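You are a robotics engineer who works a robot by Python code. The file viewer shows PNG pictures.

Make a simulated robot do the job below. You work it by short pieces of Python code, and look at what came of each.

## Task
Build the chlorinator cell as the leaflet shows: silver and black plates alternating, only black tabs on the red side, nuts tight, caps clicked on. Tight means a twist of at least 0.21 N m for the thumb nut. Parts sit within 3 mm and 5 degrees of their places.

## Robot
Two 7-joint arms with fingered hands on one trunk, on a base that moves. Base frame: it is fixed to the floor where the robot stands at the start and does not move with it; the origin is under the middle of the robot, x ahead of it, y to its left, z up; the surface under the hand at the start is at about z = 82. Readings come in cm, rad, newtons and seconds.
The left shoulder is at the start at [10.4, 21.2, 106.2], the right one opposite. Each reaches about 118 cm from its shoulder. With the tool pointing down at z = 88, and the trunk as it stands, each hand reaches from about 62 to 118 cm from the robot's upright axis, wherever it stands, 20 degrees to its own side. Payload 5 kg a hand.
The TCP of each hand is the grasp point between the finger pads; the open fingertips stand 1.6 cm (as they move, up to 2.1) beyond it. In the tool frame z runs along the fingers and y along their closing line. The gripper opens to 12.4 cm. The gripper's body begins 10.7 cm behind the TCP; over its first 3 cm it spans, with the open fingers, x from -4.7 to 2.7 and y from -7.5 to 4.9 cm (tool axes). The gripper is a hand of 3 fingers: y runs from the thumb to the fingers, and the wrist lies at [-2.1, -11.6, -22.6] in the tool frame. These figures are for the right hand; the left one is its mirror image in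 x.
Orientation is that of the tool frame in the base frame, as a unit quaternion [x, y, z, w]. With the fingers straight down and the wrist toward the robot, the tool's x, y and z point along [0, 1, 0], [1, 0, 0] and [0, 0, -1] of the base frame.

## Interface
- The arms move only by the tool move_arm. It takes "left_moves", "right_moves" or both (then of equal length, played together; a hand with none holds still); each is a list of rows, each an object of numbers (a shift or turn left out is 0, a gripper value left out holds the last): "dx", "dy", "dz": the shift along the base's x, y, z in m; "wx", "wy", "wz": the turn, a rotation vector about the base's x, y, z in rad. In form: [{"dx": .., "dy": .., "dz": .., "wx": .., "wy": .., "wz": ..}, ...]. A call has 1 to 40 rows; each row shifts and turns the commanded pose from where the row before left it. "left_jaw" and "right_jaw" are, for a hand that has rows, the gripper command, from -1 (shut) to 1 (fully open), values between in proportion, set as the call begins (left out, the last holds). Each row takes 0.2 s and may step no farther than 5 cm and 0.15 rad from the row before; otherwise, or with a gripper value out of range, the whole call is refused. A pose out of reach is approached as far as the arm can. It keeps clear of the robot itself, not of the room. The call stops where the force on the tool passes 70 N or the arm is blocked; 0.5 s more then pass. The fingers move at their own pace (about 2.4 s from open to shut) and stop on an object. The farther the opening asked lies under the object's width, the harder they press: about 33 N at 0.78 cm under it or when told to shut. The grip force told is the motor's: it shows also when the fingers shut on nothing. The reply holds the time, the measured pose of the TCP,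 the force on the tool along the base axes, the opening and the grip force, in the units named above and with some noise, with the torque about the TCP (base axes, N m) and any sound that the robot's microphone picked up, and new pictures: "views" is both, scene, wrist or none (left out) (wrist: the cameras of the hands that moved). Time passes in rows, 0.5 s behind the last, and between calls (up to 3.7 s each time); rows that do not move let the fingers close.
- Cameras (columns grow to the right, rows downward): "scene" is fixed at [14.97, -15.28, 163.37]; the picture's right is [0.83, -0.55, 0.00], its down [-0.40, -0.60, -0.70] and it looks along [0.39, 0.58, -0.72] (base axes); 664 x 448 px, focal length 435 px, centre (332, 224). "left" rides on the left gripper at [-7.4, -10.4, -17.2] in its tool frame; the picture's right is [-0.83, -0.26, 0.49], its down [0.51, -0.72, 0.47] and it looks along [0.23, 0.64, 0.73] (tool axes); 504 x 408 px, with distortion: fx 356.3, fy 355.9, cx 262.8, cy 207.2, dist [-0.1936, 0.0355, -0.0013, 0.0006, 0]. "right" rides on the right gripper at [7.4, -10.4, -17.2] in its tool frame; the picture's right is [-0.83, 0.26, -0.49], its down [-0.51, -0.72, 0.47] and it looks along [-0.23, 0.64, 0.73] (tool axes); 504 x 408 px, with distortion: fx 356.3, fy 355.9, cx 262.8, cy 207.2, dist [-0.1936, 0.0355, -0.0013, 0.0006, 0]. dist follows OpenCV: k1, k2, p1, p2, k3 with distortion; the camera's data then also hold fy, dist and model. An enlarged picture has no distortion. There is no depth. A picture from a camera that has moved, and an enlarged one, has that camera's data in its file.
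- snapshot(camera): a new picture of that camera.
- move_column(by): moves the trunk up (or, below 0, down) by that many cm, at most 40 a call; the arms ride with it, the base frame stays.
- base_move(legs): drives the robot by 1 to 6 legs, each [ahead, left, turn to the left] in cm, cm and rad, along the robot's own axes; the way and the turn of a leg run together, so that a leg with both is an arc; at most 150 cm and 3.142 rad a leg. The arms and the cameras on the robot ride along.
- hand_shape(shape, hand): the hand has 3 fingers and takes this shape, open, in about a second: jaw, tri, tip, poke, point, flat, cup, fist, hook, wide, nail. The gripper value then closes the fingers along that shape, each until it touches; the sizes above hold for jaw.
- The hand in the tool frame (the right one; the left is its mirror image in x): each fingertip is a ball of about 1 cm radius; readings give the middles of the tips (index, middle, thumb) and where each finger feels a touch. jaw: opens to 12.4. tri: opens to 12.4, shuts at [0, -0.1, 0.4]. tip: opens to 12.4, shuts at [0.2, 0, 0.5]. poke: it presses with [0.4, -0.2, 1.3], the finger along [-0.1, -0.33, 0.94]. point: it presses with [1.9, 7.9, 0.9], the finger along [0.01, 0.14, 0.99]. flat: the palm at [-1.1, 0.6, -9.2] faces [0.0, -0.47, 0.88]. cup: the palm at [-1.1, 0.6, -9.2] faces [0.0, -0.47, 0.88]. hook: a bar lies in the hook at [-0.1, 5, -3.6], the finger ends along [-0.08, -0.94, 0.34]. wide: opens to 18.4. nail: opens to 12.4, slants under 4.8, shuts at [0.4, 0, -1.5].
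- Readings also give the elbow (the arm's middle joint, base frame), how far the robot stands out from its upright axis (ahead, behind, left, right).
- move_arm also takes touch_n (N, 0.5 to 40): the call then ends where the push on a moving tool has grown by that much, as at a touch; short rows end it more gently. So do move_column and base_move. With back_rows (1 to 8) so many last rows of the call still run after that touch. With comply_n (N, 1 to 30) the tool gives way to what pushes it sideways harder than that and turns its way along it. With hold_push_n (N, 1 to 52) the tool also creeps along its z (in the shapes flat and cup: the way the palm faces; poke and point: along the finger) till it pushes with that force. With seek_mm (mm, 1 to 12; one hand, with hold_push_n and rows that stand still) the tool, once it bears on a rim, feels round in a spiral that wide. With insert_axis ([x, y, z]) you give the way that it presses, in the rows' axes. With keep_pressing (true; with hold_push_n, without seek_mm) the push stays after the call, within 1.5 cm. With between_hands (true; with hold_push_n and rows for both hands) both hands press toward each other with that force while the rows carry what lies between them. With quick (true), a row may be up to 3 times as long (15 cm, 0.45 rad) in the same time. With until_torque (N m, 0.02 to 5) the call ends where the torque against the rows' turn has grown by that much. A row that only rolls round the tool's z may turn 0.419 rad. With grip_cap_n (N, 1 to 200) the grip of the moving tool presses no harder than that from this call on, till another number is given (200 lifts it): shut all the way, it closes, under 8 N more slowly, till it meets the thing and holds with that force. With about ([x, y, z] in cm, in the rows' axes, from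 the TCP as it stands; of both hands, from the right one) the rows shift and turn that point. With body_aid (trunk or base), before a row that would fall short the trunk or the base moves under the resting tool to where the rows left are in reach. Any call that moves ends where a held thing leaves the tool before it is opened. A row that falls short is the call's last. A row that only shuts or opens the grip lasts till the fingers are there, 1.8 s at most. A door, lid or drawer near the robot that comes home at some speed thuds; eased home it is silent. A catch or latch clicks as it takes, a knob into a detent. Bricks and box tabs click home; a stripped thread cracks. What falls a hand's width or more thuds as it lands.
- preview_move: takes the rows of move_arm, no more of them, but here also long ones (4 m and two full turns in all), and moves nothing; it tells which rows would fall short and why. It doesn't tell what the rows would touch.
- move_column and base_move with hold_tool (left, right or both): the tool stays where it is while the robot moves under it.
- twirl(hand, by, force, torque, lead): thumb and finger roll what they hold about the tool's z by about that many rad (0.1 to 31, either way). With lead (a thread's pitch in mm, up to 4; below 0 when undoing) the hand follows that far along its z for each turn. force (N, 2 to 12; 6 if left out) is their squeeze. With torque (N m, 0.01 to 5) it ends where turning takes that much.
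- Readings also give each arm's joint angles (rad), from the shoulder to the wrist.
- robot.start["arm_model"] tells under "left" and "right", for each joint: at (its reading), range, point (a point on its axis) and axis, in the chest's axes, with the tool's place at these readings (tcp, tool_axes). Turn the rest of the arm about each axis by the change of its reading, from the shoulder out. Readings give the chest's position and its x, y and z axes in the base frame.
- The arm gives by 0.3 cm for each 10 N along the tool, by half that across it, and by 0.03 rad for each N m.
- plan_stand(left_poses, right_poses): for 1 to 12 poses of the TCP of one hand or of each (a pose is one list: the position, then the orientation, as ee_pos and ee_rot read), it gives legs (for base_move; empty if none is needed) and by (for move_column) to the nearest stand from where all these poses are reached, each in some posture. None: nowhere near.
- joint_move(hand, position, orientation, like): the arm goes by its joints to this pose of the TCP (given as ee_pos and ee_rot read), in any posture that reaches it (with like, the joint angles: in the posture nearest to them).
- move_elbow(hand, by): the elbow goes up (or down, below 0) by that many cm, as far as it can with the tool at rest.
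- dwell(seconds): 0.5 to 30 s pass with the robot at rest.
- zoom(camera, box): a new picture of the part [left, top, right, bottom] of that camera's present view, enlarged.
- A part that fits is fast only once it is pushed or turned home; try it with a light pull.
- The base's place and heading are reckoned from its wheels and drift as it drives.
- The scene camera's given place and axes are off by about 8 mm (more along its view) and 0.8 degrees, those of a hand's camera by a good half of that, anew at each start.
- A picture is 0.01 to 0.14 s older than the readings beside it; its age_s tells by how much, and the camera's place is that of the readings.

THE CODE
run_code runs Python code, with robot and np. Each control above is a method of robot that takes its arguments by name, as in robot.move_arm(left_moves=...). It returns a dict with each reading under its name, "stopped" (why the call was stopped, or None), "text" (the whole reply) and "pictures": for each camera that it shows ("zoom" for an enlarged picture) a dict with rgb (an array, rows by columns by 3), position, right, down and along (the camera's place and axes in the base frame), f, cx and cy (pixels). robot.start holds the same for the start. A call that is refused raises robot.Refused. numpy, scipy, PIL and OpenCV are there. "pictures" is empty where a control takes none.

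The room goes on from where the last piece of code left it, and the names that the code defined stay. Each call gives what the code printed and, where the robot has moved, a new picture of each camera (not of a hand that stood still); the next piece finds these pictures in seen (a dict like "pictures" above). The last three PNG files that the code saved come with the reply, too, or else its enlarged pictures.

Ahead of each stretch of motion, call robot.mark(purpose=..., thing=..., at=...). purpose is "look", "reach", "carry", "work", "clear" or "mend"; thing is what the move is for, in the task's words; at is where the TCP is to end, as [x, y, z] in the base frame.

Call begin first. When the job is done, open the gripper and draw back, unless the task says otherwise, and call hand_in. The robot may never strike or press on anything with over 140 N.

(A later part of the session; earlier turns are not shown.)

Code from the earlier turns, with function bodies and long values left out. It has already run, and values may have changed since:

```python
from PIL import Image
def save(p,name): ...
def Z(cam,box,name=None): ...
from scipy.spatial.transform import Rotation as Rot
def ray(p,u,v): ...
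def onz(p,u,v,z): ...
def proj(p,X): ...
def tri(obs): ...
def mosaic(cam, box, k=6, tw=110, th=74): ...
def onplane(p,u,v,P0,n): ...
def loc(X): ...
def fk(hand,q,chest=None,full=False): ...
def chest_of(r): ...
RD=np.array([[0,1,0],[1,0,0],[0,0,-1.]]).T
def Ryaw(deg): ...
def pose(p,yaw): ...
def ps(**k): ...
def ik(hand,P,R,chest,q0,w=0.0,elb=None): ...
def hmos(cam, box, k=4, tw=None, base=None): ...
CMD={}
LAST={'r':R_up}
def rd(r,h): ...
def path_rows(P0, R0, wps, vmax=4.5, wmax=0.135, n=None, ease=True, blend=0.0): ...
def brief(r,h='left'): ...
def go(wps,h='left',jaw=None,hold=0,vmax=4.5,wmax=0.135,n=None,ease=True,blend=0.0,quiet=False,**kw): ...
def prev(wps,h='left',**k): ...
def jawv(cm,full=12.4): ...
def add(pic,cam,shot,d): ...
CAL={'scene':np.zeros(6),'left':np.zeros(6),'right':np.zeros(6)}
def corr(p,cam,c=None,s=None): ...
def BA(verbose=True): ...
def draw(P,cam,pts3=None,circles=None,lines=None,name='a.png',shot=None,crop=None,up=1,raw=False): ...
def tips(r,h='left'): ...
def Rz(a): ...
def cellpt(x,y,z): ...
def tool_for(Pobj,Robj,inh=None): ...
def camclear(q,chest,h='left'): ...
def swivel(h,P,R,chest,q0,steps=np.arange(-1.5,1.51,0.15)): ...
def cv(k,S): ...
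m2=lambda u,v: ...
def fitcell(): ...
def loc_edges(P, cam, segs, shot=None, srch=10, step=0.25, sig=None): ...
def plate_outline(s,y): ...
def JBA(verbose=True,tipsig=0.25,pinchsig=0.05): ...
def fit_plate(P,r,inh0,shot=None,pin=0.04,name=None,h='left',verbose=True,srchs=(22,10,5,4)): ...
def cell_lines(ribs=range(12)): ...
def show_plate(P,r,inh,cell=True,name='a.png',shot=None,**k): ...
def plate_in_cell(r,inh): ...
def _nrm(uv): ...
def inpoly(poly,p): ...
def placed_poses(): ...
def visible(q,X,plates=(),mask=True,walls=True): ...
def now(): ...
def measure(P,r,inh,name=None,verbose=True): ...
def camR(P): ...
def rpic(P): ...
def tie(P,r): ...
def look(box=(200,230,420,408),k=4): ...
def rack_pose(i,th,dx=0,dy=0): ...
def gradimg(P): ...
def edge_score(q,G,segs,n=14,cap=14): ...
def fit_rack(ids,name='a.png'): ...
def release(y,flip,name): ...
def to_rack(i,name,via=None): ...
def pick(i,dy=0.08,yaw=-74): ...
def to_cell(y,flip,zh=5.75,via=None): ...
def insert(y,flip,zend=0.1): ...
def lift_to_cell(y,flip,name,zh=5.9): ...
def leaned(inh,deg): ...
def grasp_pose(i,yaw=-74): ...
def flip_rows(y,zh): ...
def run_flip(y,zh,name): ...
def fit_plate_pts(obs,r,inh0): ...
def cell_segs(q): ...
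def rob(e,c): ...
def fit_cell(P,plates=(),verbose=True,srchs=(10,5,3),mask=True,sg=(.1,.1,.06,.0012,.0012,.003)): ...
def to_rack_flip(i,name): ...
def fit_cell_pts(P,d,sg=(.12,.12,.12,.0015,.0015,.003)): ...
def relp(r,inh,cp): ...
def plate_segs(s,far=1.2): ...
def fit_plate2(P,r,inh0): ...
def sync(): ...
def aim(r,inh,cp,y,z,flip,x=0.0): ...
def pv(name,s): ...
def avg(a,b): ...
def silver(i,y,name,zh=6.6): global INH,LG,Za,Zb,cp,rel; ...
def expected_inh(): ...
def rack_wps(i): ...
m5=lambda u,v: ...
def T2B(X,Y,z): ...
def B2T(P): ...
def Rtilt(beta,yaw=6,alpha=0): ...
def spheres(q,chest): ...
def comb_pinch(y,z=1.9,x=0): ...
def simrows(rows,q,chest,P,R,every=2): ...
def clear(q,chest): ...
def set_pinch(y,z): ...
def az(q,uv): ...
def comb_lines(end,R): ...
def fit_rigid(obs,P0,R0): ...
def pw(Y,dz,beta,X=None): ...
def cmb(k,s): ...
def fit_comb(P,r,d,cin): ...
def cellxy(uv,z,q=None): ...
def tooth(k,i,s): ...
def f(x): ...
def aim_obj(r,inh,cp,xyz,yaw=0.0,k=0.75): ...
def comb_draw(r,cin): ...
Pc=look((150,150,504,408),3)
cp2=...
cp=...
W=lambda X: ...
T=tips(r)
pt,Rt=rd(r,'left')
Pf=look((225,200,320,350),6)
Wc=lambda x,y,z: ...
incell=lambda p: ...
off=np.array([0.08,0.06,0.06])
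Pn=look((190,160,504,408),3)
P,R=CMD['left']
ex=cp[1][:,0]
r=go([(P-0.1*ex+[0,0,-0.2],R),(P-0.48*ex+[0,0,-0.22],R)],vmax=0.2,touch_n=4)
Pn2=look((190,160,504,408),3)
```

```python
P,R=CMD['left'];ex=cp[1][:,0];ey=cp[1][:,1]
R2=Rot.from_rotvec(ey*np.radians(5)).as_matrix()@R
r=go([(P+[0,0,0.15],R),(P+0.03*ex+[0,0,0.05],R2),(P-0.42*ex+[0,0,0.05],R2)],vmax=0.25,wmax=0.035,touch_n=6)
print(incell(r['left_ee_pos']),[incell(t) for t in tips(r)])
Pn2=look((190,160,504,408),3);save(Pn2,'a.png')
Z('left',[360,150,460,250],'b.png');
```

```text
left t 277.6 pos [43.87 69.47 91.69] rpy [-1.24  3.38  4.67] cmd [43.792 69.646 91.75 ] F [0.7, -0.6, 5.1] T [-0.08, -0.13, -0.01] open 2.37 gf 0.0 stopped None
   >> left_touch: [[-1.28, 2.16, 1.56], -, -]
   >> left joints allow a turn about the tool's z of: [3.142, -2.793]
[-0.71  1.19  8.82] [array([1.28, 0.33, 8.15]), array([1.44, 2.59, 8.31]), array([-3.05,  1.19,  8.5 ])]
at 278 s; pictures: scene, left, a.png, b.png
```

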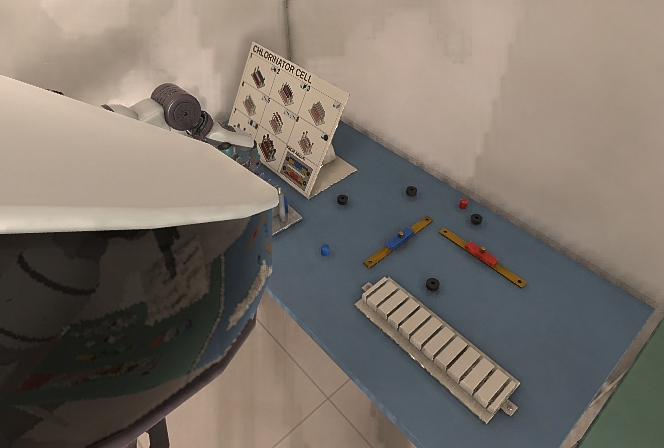

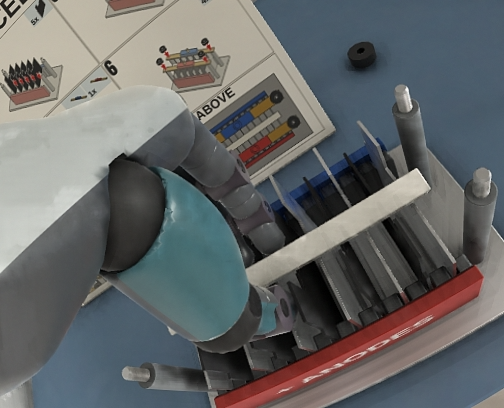

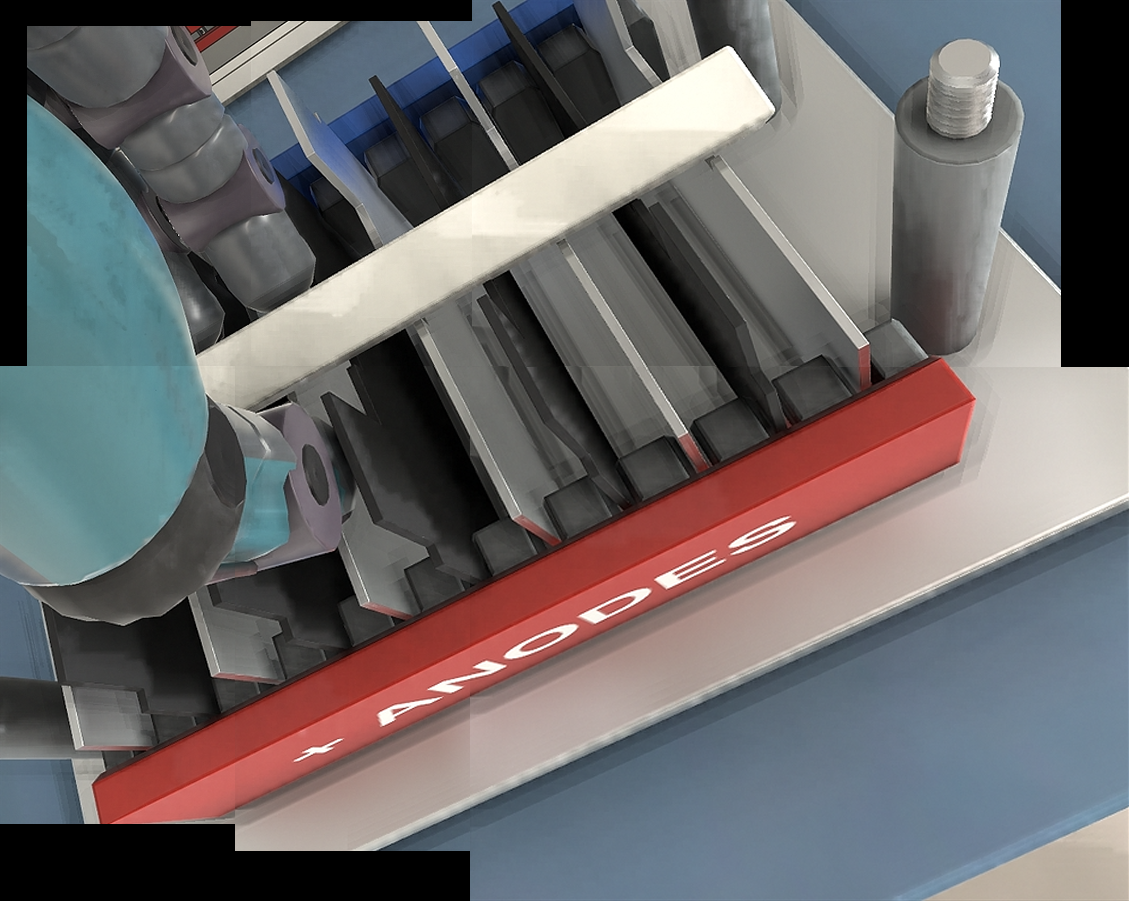

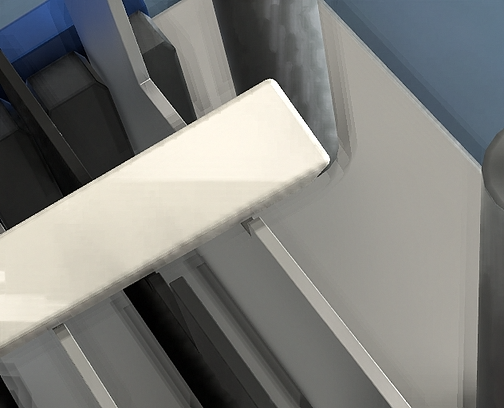

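```python
Pa=look((100,70,504,408),3);save(Pa,'a.png')
```

```text
at 278 s; pictures: a.png
```

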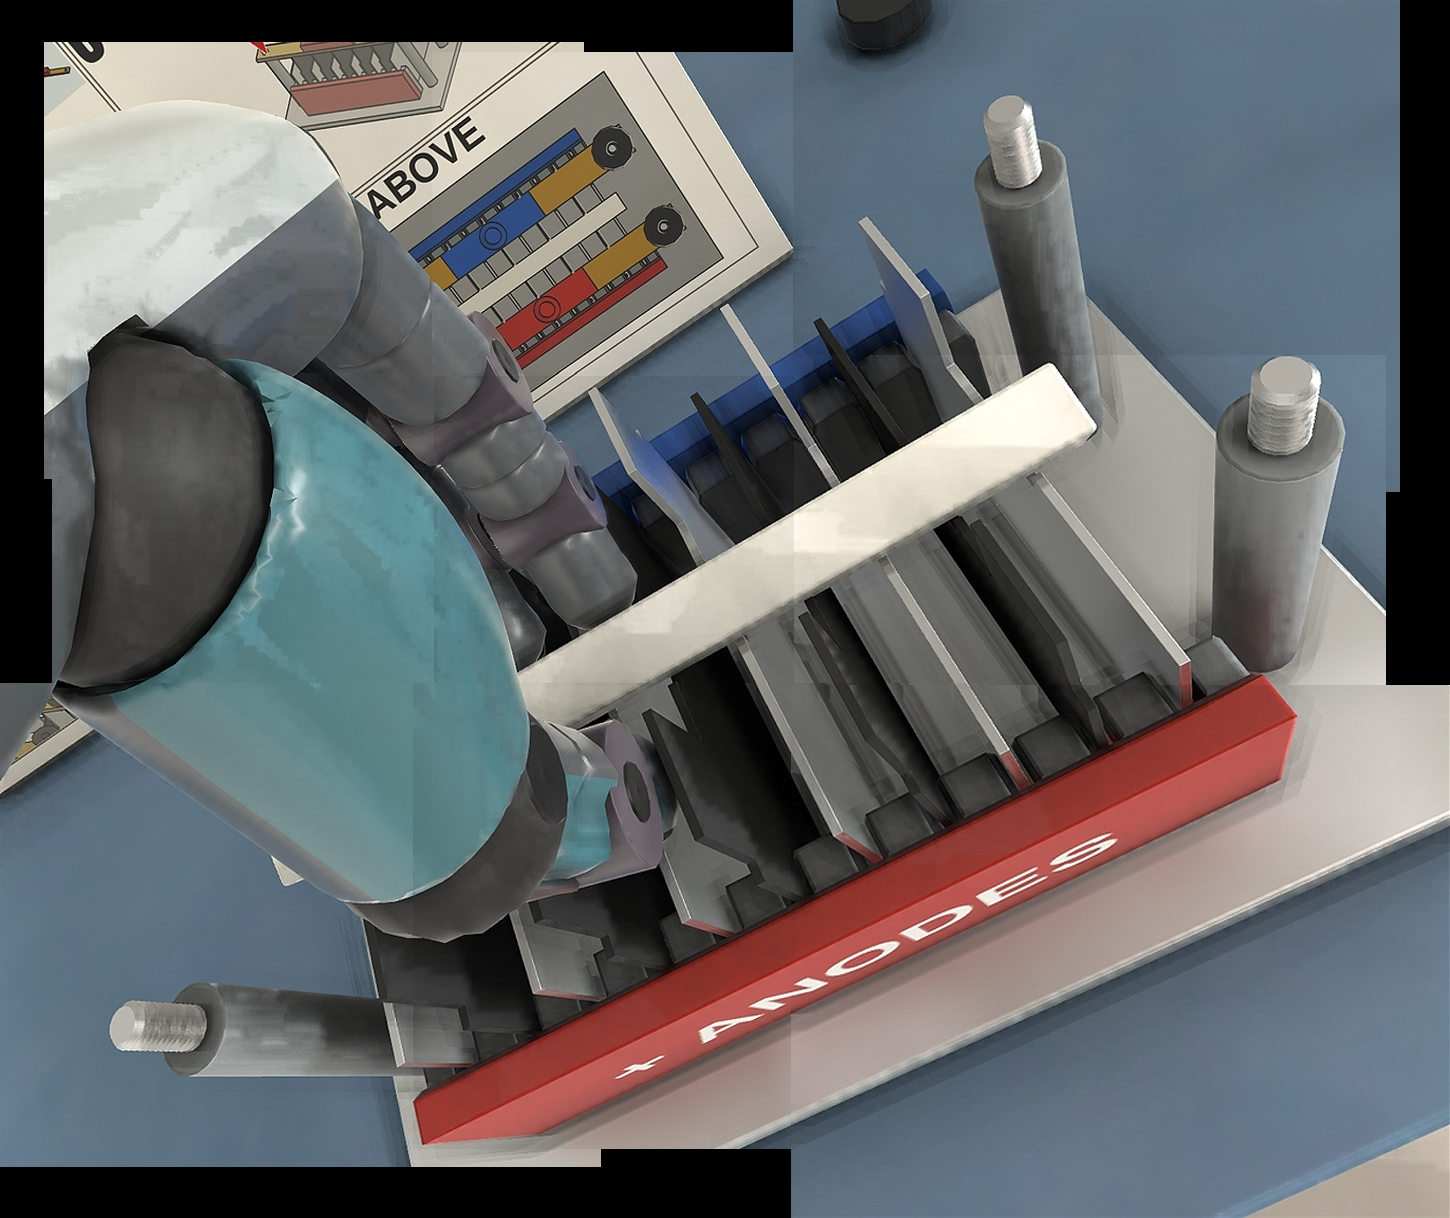

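```python
d={('post',1,-1,'ht'):(1008,110),('post',-1,-1,'ht'):(1283,378),('post',-1,1,'ht'):(125,1027),('wall',-1,-1,'xo',1):(1297,715),('wall',-1,-1,'xi',1):(1262,673),('wall',-1,1,'xo',1):(422,1144),('wall',-1,1,'xi',1):(413,1099),('wall',1,-1,'xo',1):(927,269)}
cpa=fit_cell_pts(Pa,d,sg=(.2,.2,.2,.004,.004,.004))
def incam(P,c):
    q=corr(P,'left');o=dict(q)
    o['position']=c[1].T@(q['position']-c[0])
    for k in('right','down','along'): o[k]=c[1].T@q[k]
    return o
qa=incam(Pa,cpa);qc=incam(Pc,cp2)
print(qa['position'],qc['position'])
for ua,uc in [((1051,362),(918,243)),((1098,426),(959,295)),((283,886),(234,676))]:
    print(tri([(qa,*ua),(qc,*uc)]), onz(qa,*ua,8.2), onz(qc,*uc,8.2))
print([(cpa[1].T@(t-cpa[0])).round(2) for t in tips(LAST['r'])])
for uv in [(1036,477),(888,562),(735,648)]: print(onz(qa,*uv,6.95))
```

```text
[-0.9 -0.4  3.3 -4.4 -0.7 -5.1 -0.7  1.1 -0.   1.8  1.8 -0.5  1.5  0.6 -2.   0.1]
cell shift [ 0.023  0.003 -0.001] [ 1.72  -0.354 -1.727]
[-10.124  -4.647  26.296] [-10.728  -4.756  30.451]
(array([ 0.396, -9.167,  8.104]), [0.01645511530875964, 0.0164551153087584]) [ 0.35  -9.129  8.2  ] [ 0.339 -9.161  8.2  ]
(array([-0.11 , -9.566,  5.952]), [0.002602503508493682, 0.0026025035084951227]) [-1.215 -9.02   8.2  ] [-1.086 -9.126  8.2  ]
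(array([-0.896,  9.357,  7.849]), [0.07979619615290962, 0.07979619615291093]) [-1.149  9.111  8.2  ] [-0.971  9.116  8.2  ]
[array([1.32, 0.5 , 8.15]), array([1.48, 2.76, 8.31]), array([-3.01,  1.35,  8.5 ])]
[-0.878 -7.901  6.95 ]
[-0.903 -4.799  6.95 ]
[-0.894 -1.401  6.95 ]
at 278 s; pictures: none, as the robot has not moved
```

```python
P,R=CMD['left']
r=go([(P+[0,0,0.18],R),(P-0.22*ex+[0,0,0.2],R)],vmax=0.15,touch_n=6)
print(incell(r['left_ee_pos']),[incell(t) for t in tips(r)])
Pb=look((100,70,504,408),3);save(Pb,'a.png')
Z('left',[360,150,460,250],'b.png');
```

```text
left t 279.2 pos [43.61 69.67 91.78] rpy [-1.23  3.7   4.66] cmd [43.574 69.623 91.95 ] F [-0.3, -0.3, 2.1] T [-0.02, -0.02, -0.01] open 2.12 gf 0.0 stopped None
   >> left_touch: [[-1.08, 1.84, 1.33], [1.48, 1.31, 0.91], -]
   >> left joints allow a turn about the tool's z of: [3.142, -2.793]
[-0.95  1.41  8.91] [array([1.09, 0.55, 8.17]), array([1.14, 2.79, 8.2 ]), array([-3.29,  1.42,  8.61])]
at 279 s; pictures: scene, a.png, b.png
```

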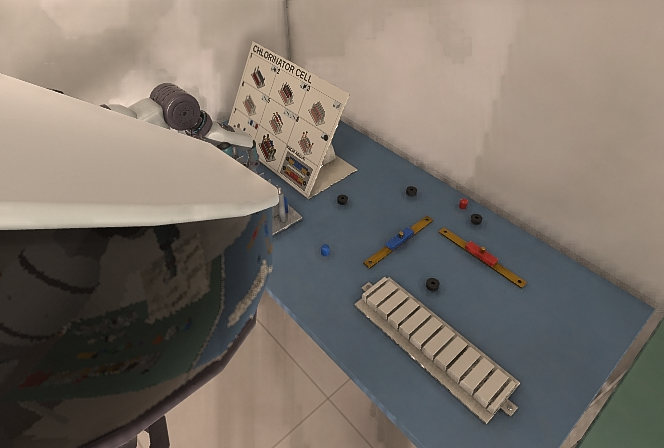

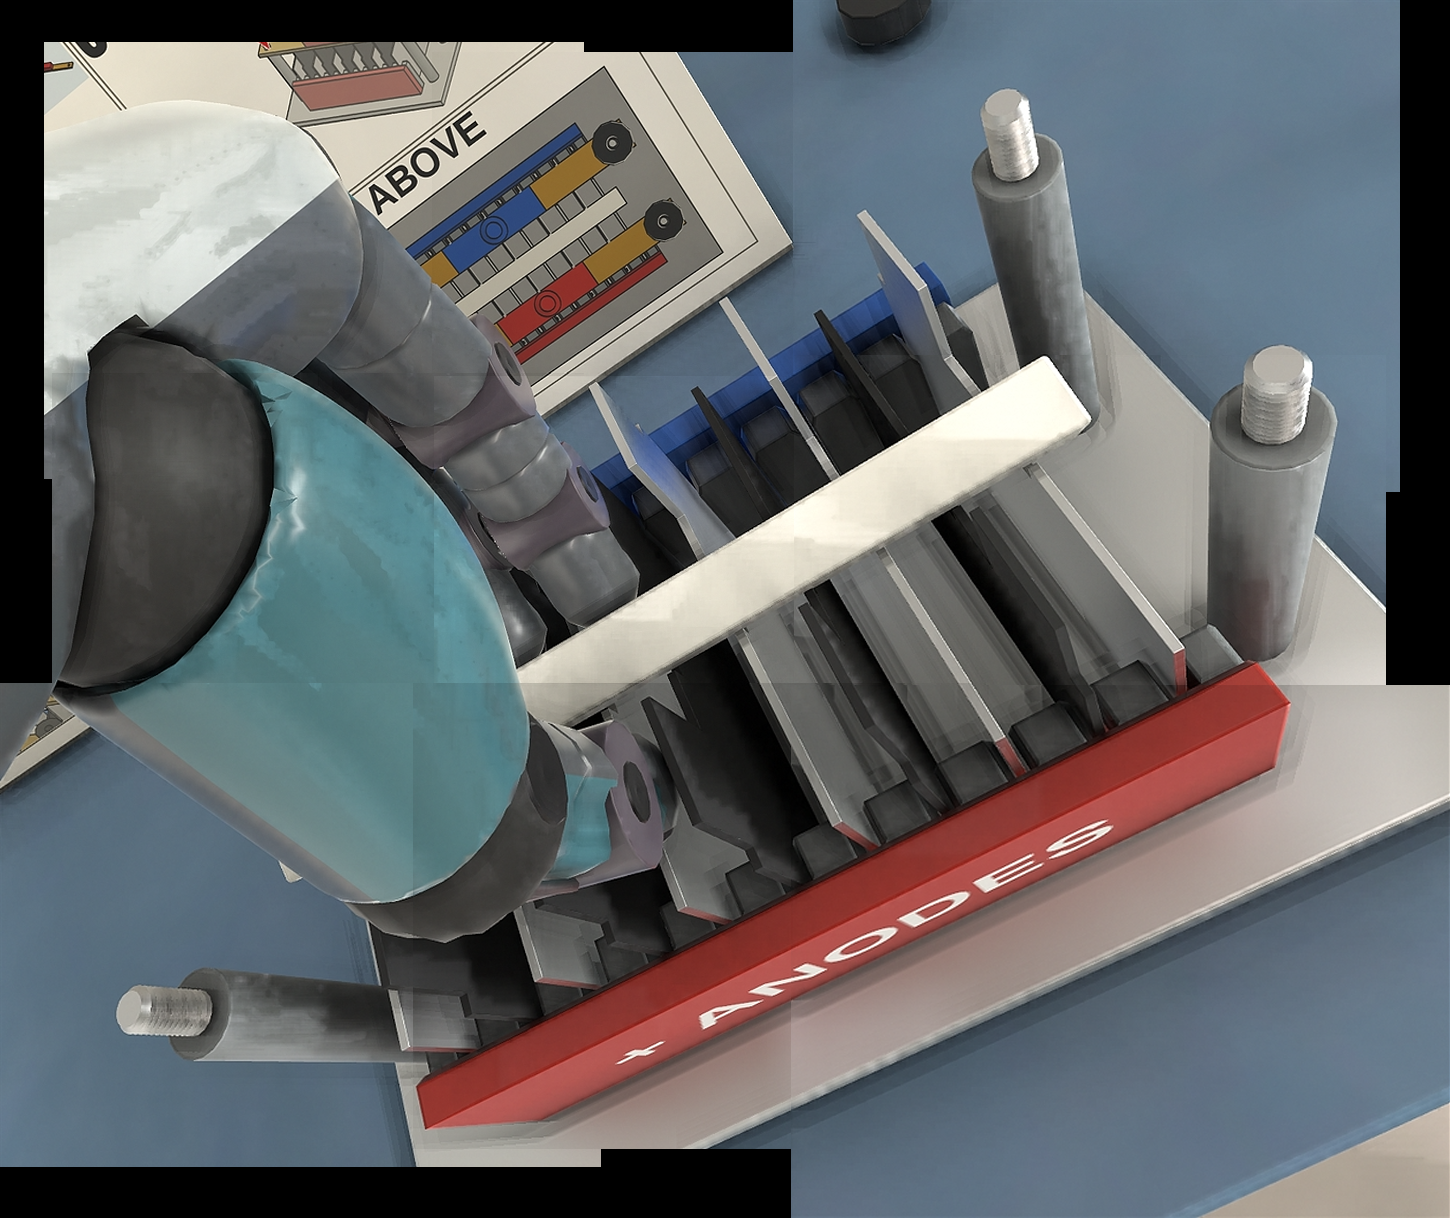

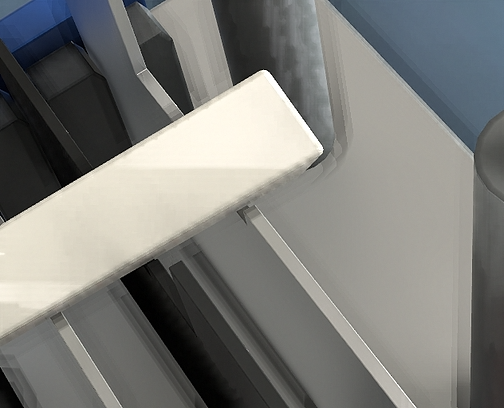

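```python
d={('post',1,-1,'ht'):(1004,103),('post',-1,-1,'ht'):(1276,366),('post',-1,1,'ht'):(131,1011),('wall',-1,-1,'xo',1):(1290,701),('wall',-1,-1,'xi',1):(1256,660),('wall',-1,1,'xo',1):(426,1128),('wall',-1,1,'xi',1):(416,1083),('wall',1,-1,'xo',1):(925,263)}
cpb=fit_cell_pts(Pb,d,sg=(.2,.2,.2,.004,.004,.004));qb=incam(Pb,cpb)
for ua,ub in [((1051,362),(1045,355)),((1098,426),(1092,419)),((283,886),(288,882))]:
    print(onz(qa,*ua,8.2), onz(qb,*ub,8.2))
print([(cpb[1].T@(t-cpb[0])).round(2) for t in tips(LAST['r'])])
a=Image.fromarray(Pa['rgb'][440:780,480:940]).resize((1380,1020),Image.BICUBIC);a.save('a.png')
Pz=look((225,190,345,310),9);save(Pz,'b.png')
```

```text
[-0.4 -0.2  2.2 -3.3 -0.1 -4.6 -0.9  1.6 -0.6  2.   0.7 -0.3  1.5  1.5 -2.2 -0.9]
cell shift [ 0.011  0.153 -0.003] [ 0.893  2.06  -2.237]
[ 0.35  -9.129  8.2  ] [ 0.338 -9.079  8.2  ]
[-1.215 -9.02   8.2  ] [-1.249 -8.971  8.2  ]
[-1.149  9.111  8.2  ] [-1.329  9.118  8.2  ]
[array([1.13, 0.57, 8.18]), array([1.17, 2.81, 8.2 ]), array([-3.26,  1.42,  8.6 ])]
at 279 s; pictures: a.png, b.png
```

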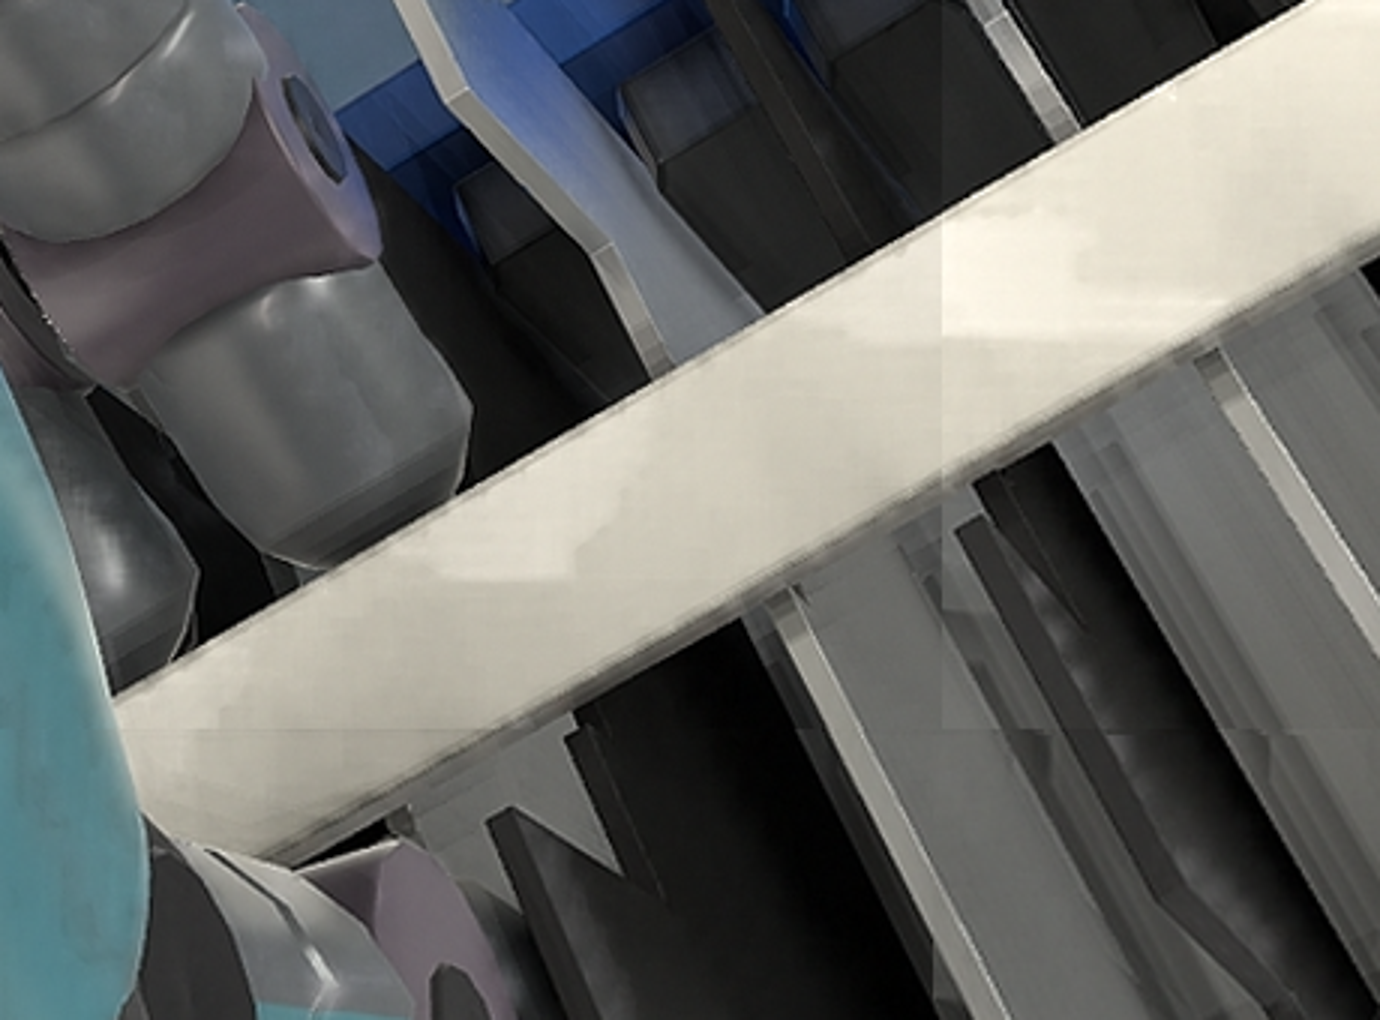

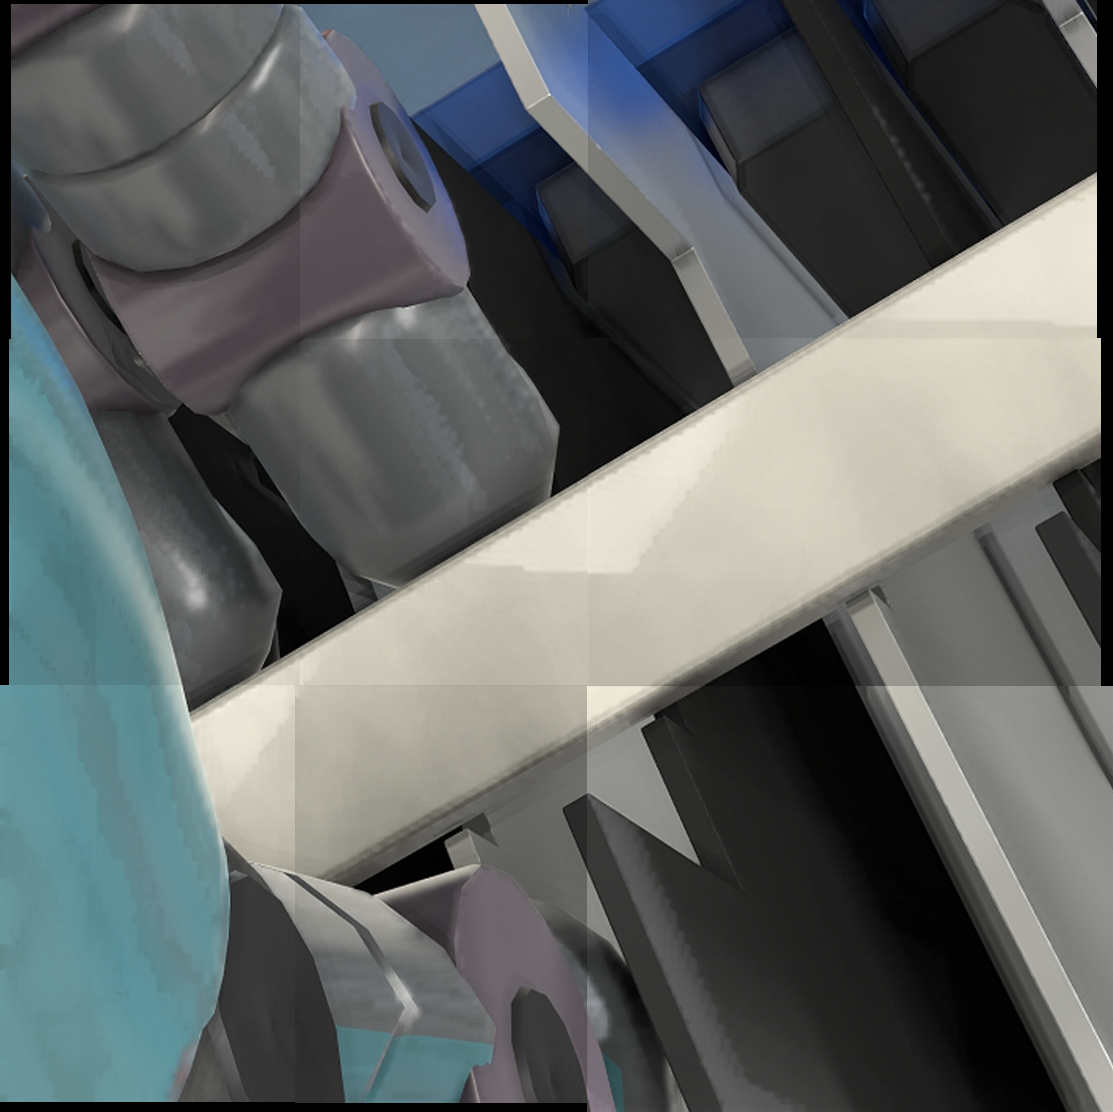

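```python
P,R=CMD['left']
r=go([(P-0.15*ex+[0,0,0.06],R)],n=2,hold=1,touch_n=6)
print(incell(r['left_ee_pos']),[incell(t) for t in tips(r)])
Z('left',[360,140,460,240],'b.png');
P,R=CMD['left']
robot.mark(purpose="clear",thing="white comb",at=list(P+0.6*ex+[0,0,5]))
r=go([(P+0.65*ex+[0,0,0.35],R),(P+0.65*ex+[0,0,5],R)],vmax=1.2,blend=0.2)
Pb=look((100,70,504,408),3);save(Pb,'a.png')
```

```text
left t 280.1 pos [43.56 69.65 91.7 ] rpy [-1.23  3.7   4.66] cmd [43.424 69.607 92.01 ] F [1.5, 0.7, 1.6] T [0.02, -0.03, 0.01] open 2.36 gf 0.0 stopped None
   >> left_touch: [[-0.92, 1.37, 0.89], [1.5, 1.39, 0.85], -]
   >> left joints allow a turn about the tool's z of: [3.142, -2.793]
[-1.    1.4   8.83] [array([1.19, 0.45, 8.19]), array([1.07, 2.81, 8.17]), array([-3.22,  1.53,  8.67])]
left t 282.0 pos [44.07 69.52 96.87] rpy [-1.23  3.7   4.66] cmd [44.071 69.675 97.01 ] F [-0.4, 0.6, 0.4] T [0.0, -0.05, -0.02] open 2.35 gf 0.2 stopped None
   >> left joints allow a turn about the tool's z of: [2.967, -2.094]
at 282 s; pictures: scene, left, b.png, a.png
```

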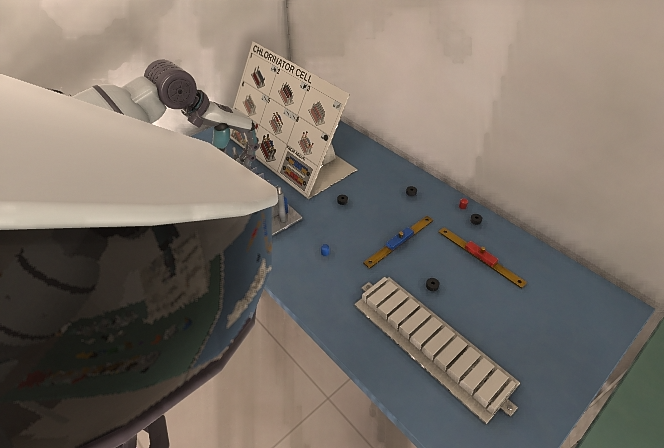

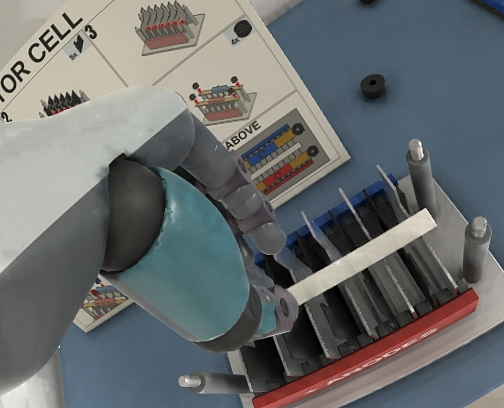

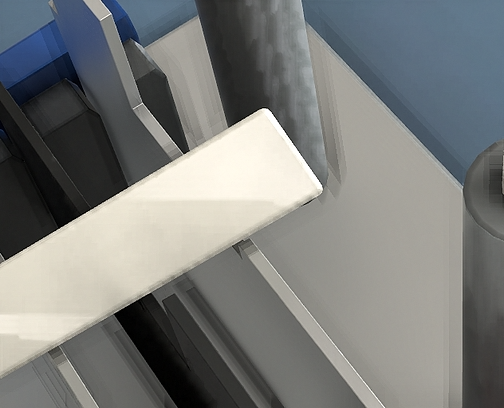

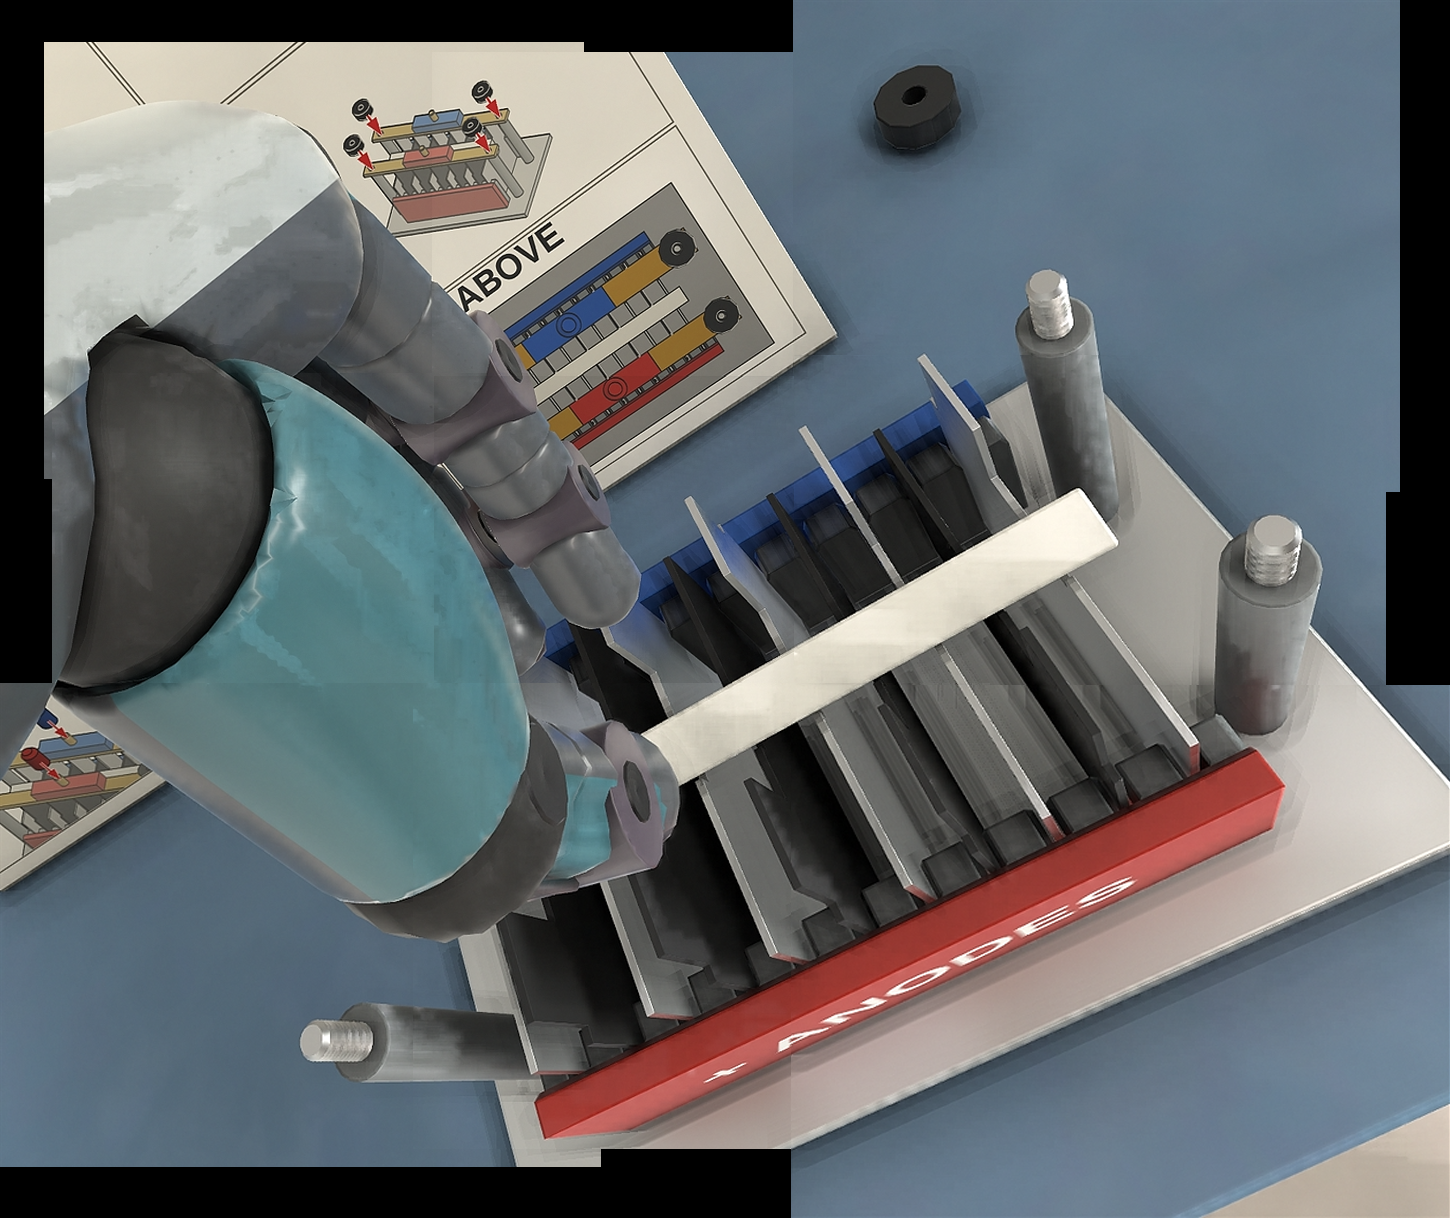

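```python
d={('post',1,-1,'ht'):(1046,284),('post',-1,-1,'ht'):(1272,534),('post',-1,1,'ht'):(316,1041),('wall',-1,-1,'xo',1):(1285,784),('wall',-1,-1,'xi',1):(1254,747),('wall',-1,1,'xo',1):(545,1138),('wall',-1,1,'xi',1):(535,1098),('wall',1,-1,'xo',1):(967,380)}
cpb=fit_cell_pts(Pb,d,sg=(.2,.2,.2,.004,.004,.004));qb=incam(Pb,cpb);print(qb['position'])
for ub in [(1080,488),(1119,541)]: print(onz(qb,*ub,8.2))
Pn=look((285,200,450,330),8)
W=lambda X:np.array(X)@cpb[1].T+cpb[0]
ls=[]
for y in (-8,-4.8,-1.6,1.6):
    ls.append((W([(-5.1,y,6.95),(-0.82,y,6.95),(-0.82,y,6.5),(0.82,y,6.5),(0.82,y,6.95),(2.24,y,6.95),(2.24,y,9.5),(4.6,y,9.5)]),(255,0,0)))
save(Pn,'a.png')
draw(Pn,'left',lines=ls,name='b.png');
```

```text
[-1.1 -0.1  1.6 -1.7 -1.  -2.  -2.5  2.2  0.5  3.5  2.1 -0.7  1.8  2.2 -2.8  0.2]
cell shift [0.106 0.027 0.041] [ 0.09  -3.305 -2.038]
[-9.809 -4.692 31.507]
[ 0.346 -9.13   8.2  ]
[-1.109 -9.071  8.2  ]
at 282 s; pictures: a.png, b.png
```

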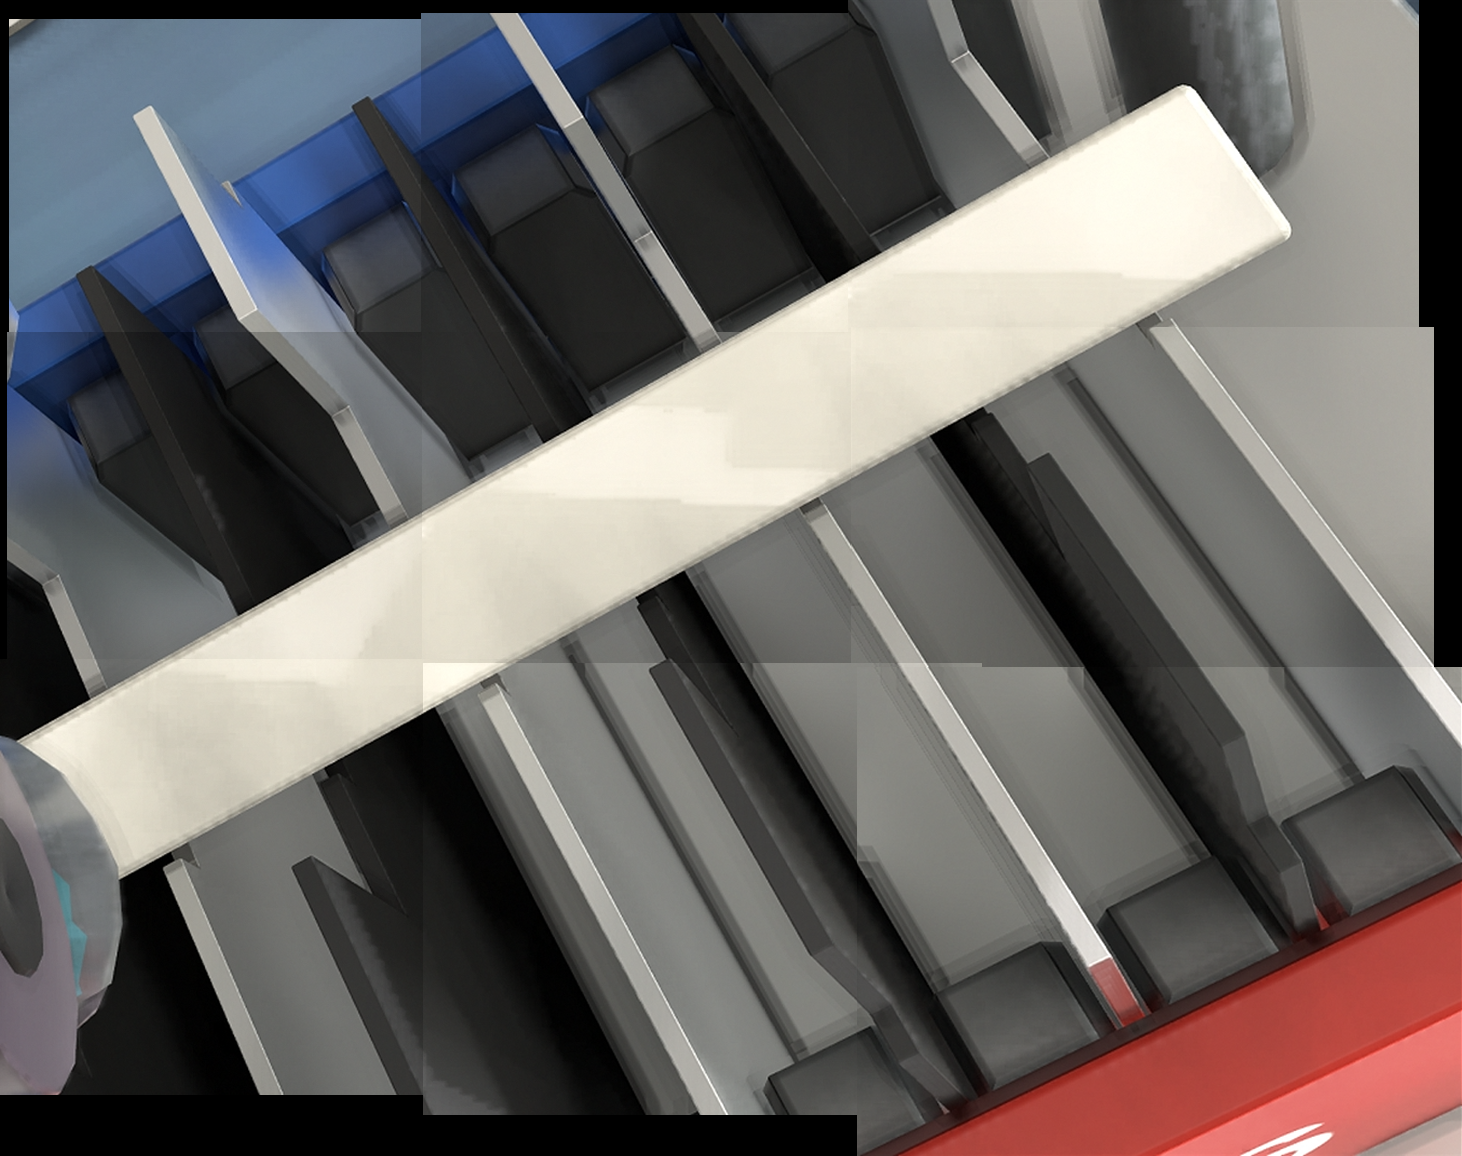

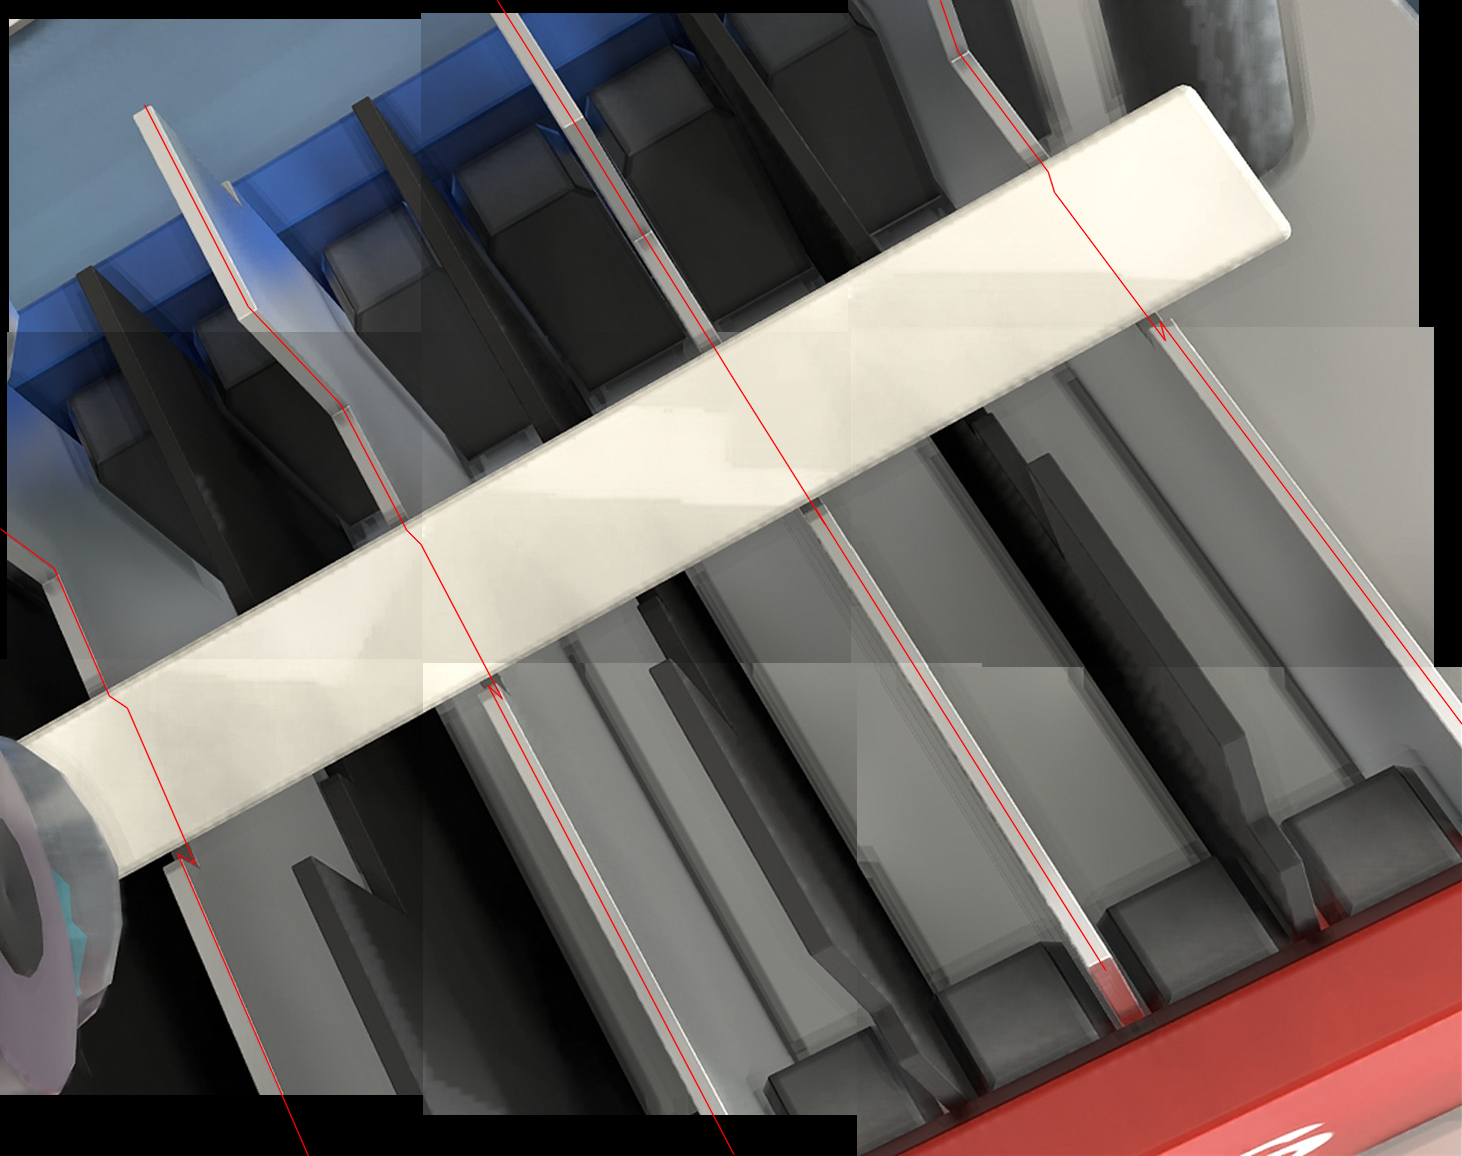

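```python
r=LAST['r'];pt,Rt=rd(r,'left');P,R=CMD['left']
Rd=Rot.from_euler('xyz',[-0.6,-4,5.6],degrees=True).as_matrix()@RD
Rc=Rd@Rt.T@R
off=pt-P;print(off)
tgt=Wc(-0.33,1.4,9.05)
robot.mark(purpose="mend",thing="white comb",at=list(tgt))
r=go([(Wc(-0.33,1.4,11.3)-off,Rc),(tgt-off,Rc)],vmax=1.2,wmax=0.06,blend=0.5,touch_n=4)
print(incell(r['left_ee_pos']),[incell(t) for t in tips(r)])
Pn=look((190,160,504,408),3);save(Pn,'a.png')
```

```text
[-0.001 -0.155 -0.14 ]
left t 284.5 pos [44.2  69.65 91.81] rpy [-0.76 -3.78  5.79] cmd [44.231 69.876 92.057] F [-0.7, -0.1, -0.8] T [-0.01, 0.01, 0.02] open 2.35 gf 0.0 stopped None
   >> left joints allow a turn about the tool's z of: [3.142, -1.745]
[-0.37  1.33  8.94] [array([1.71, 0.4 , 8.61]), array([1.78, 2.79, 8.59]), array([-2.54,  1.42,  8.49])]
at 285 s; pictures: scene, left, a.png
```

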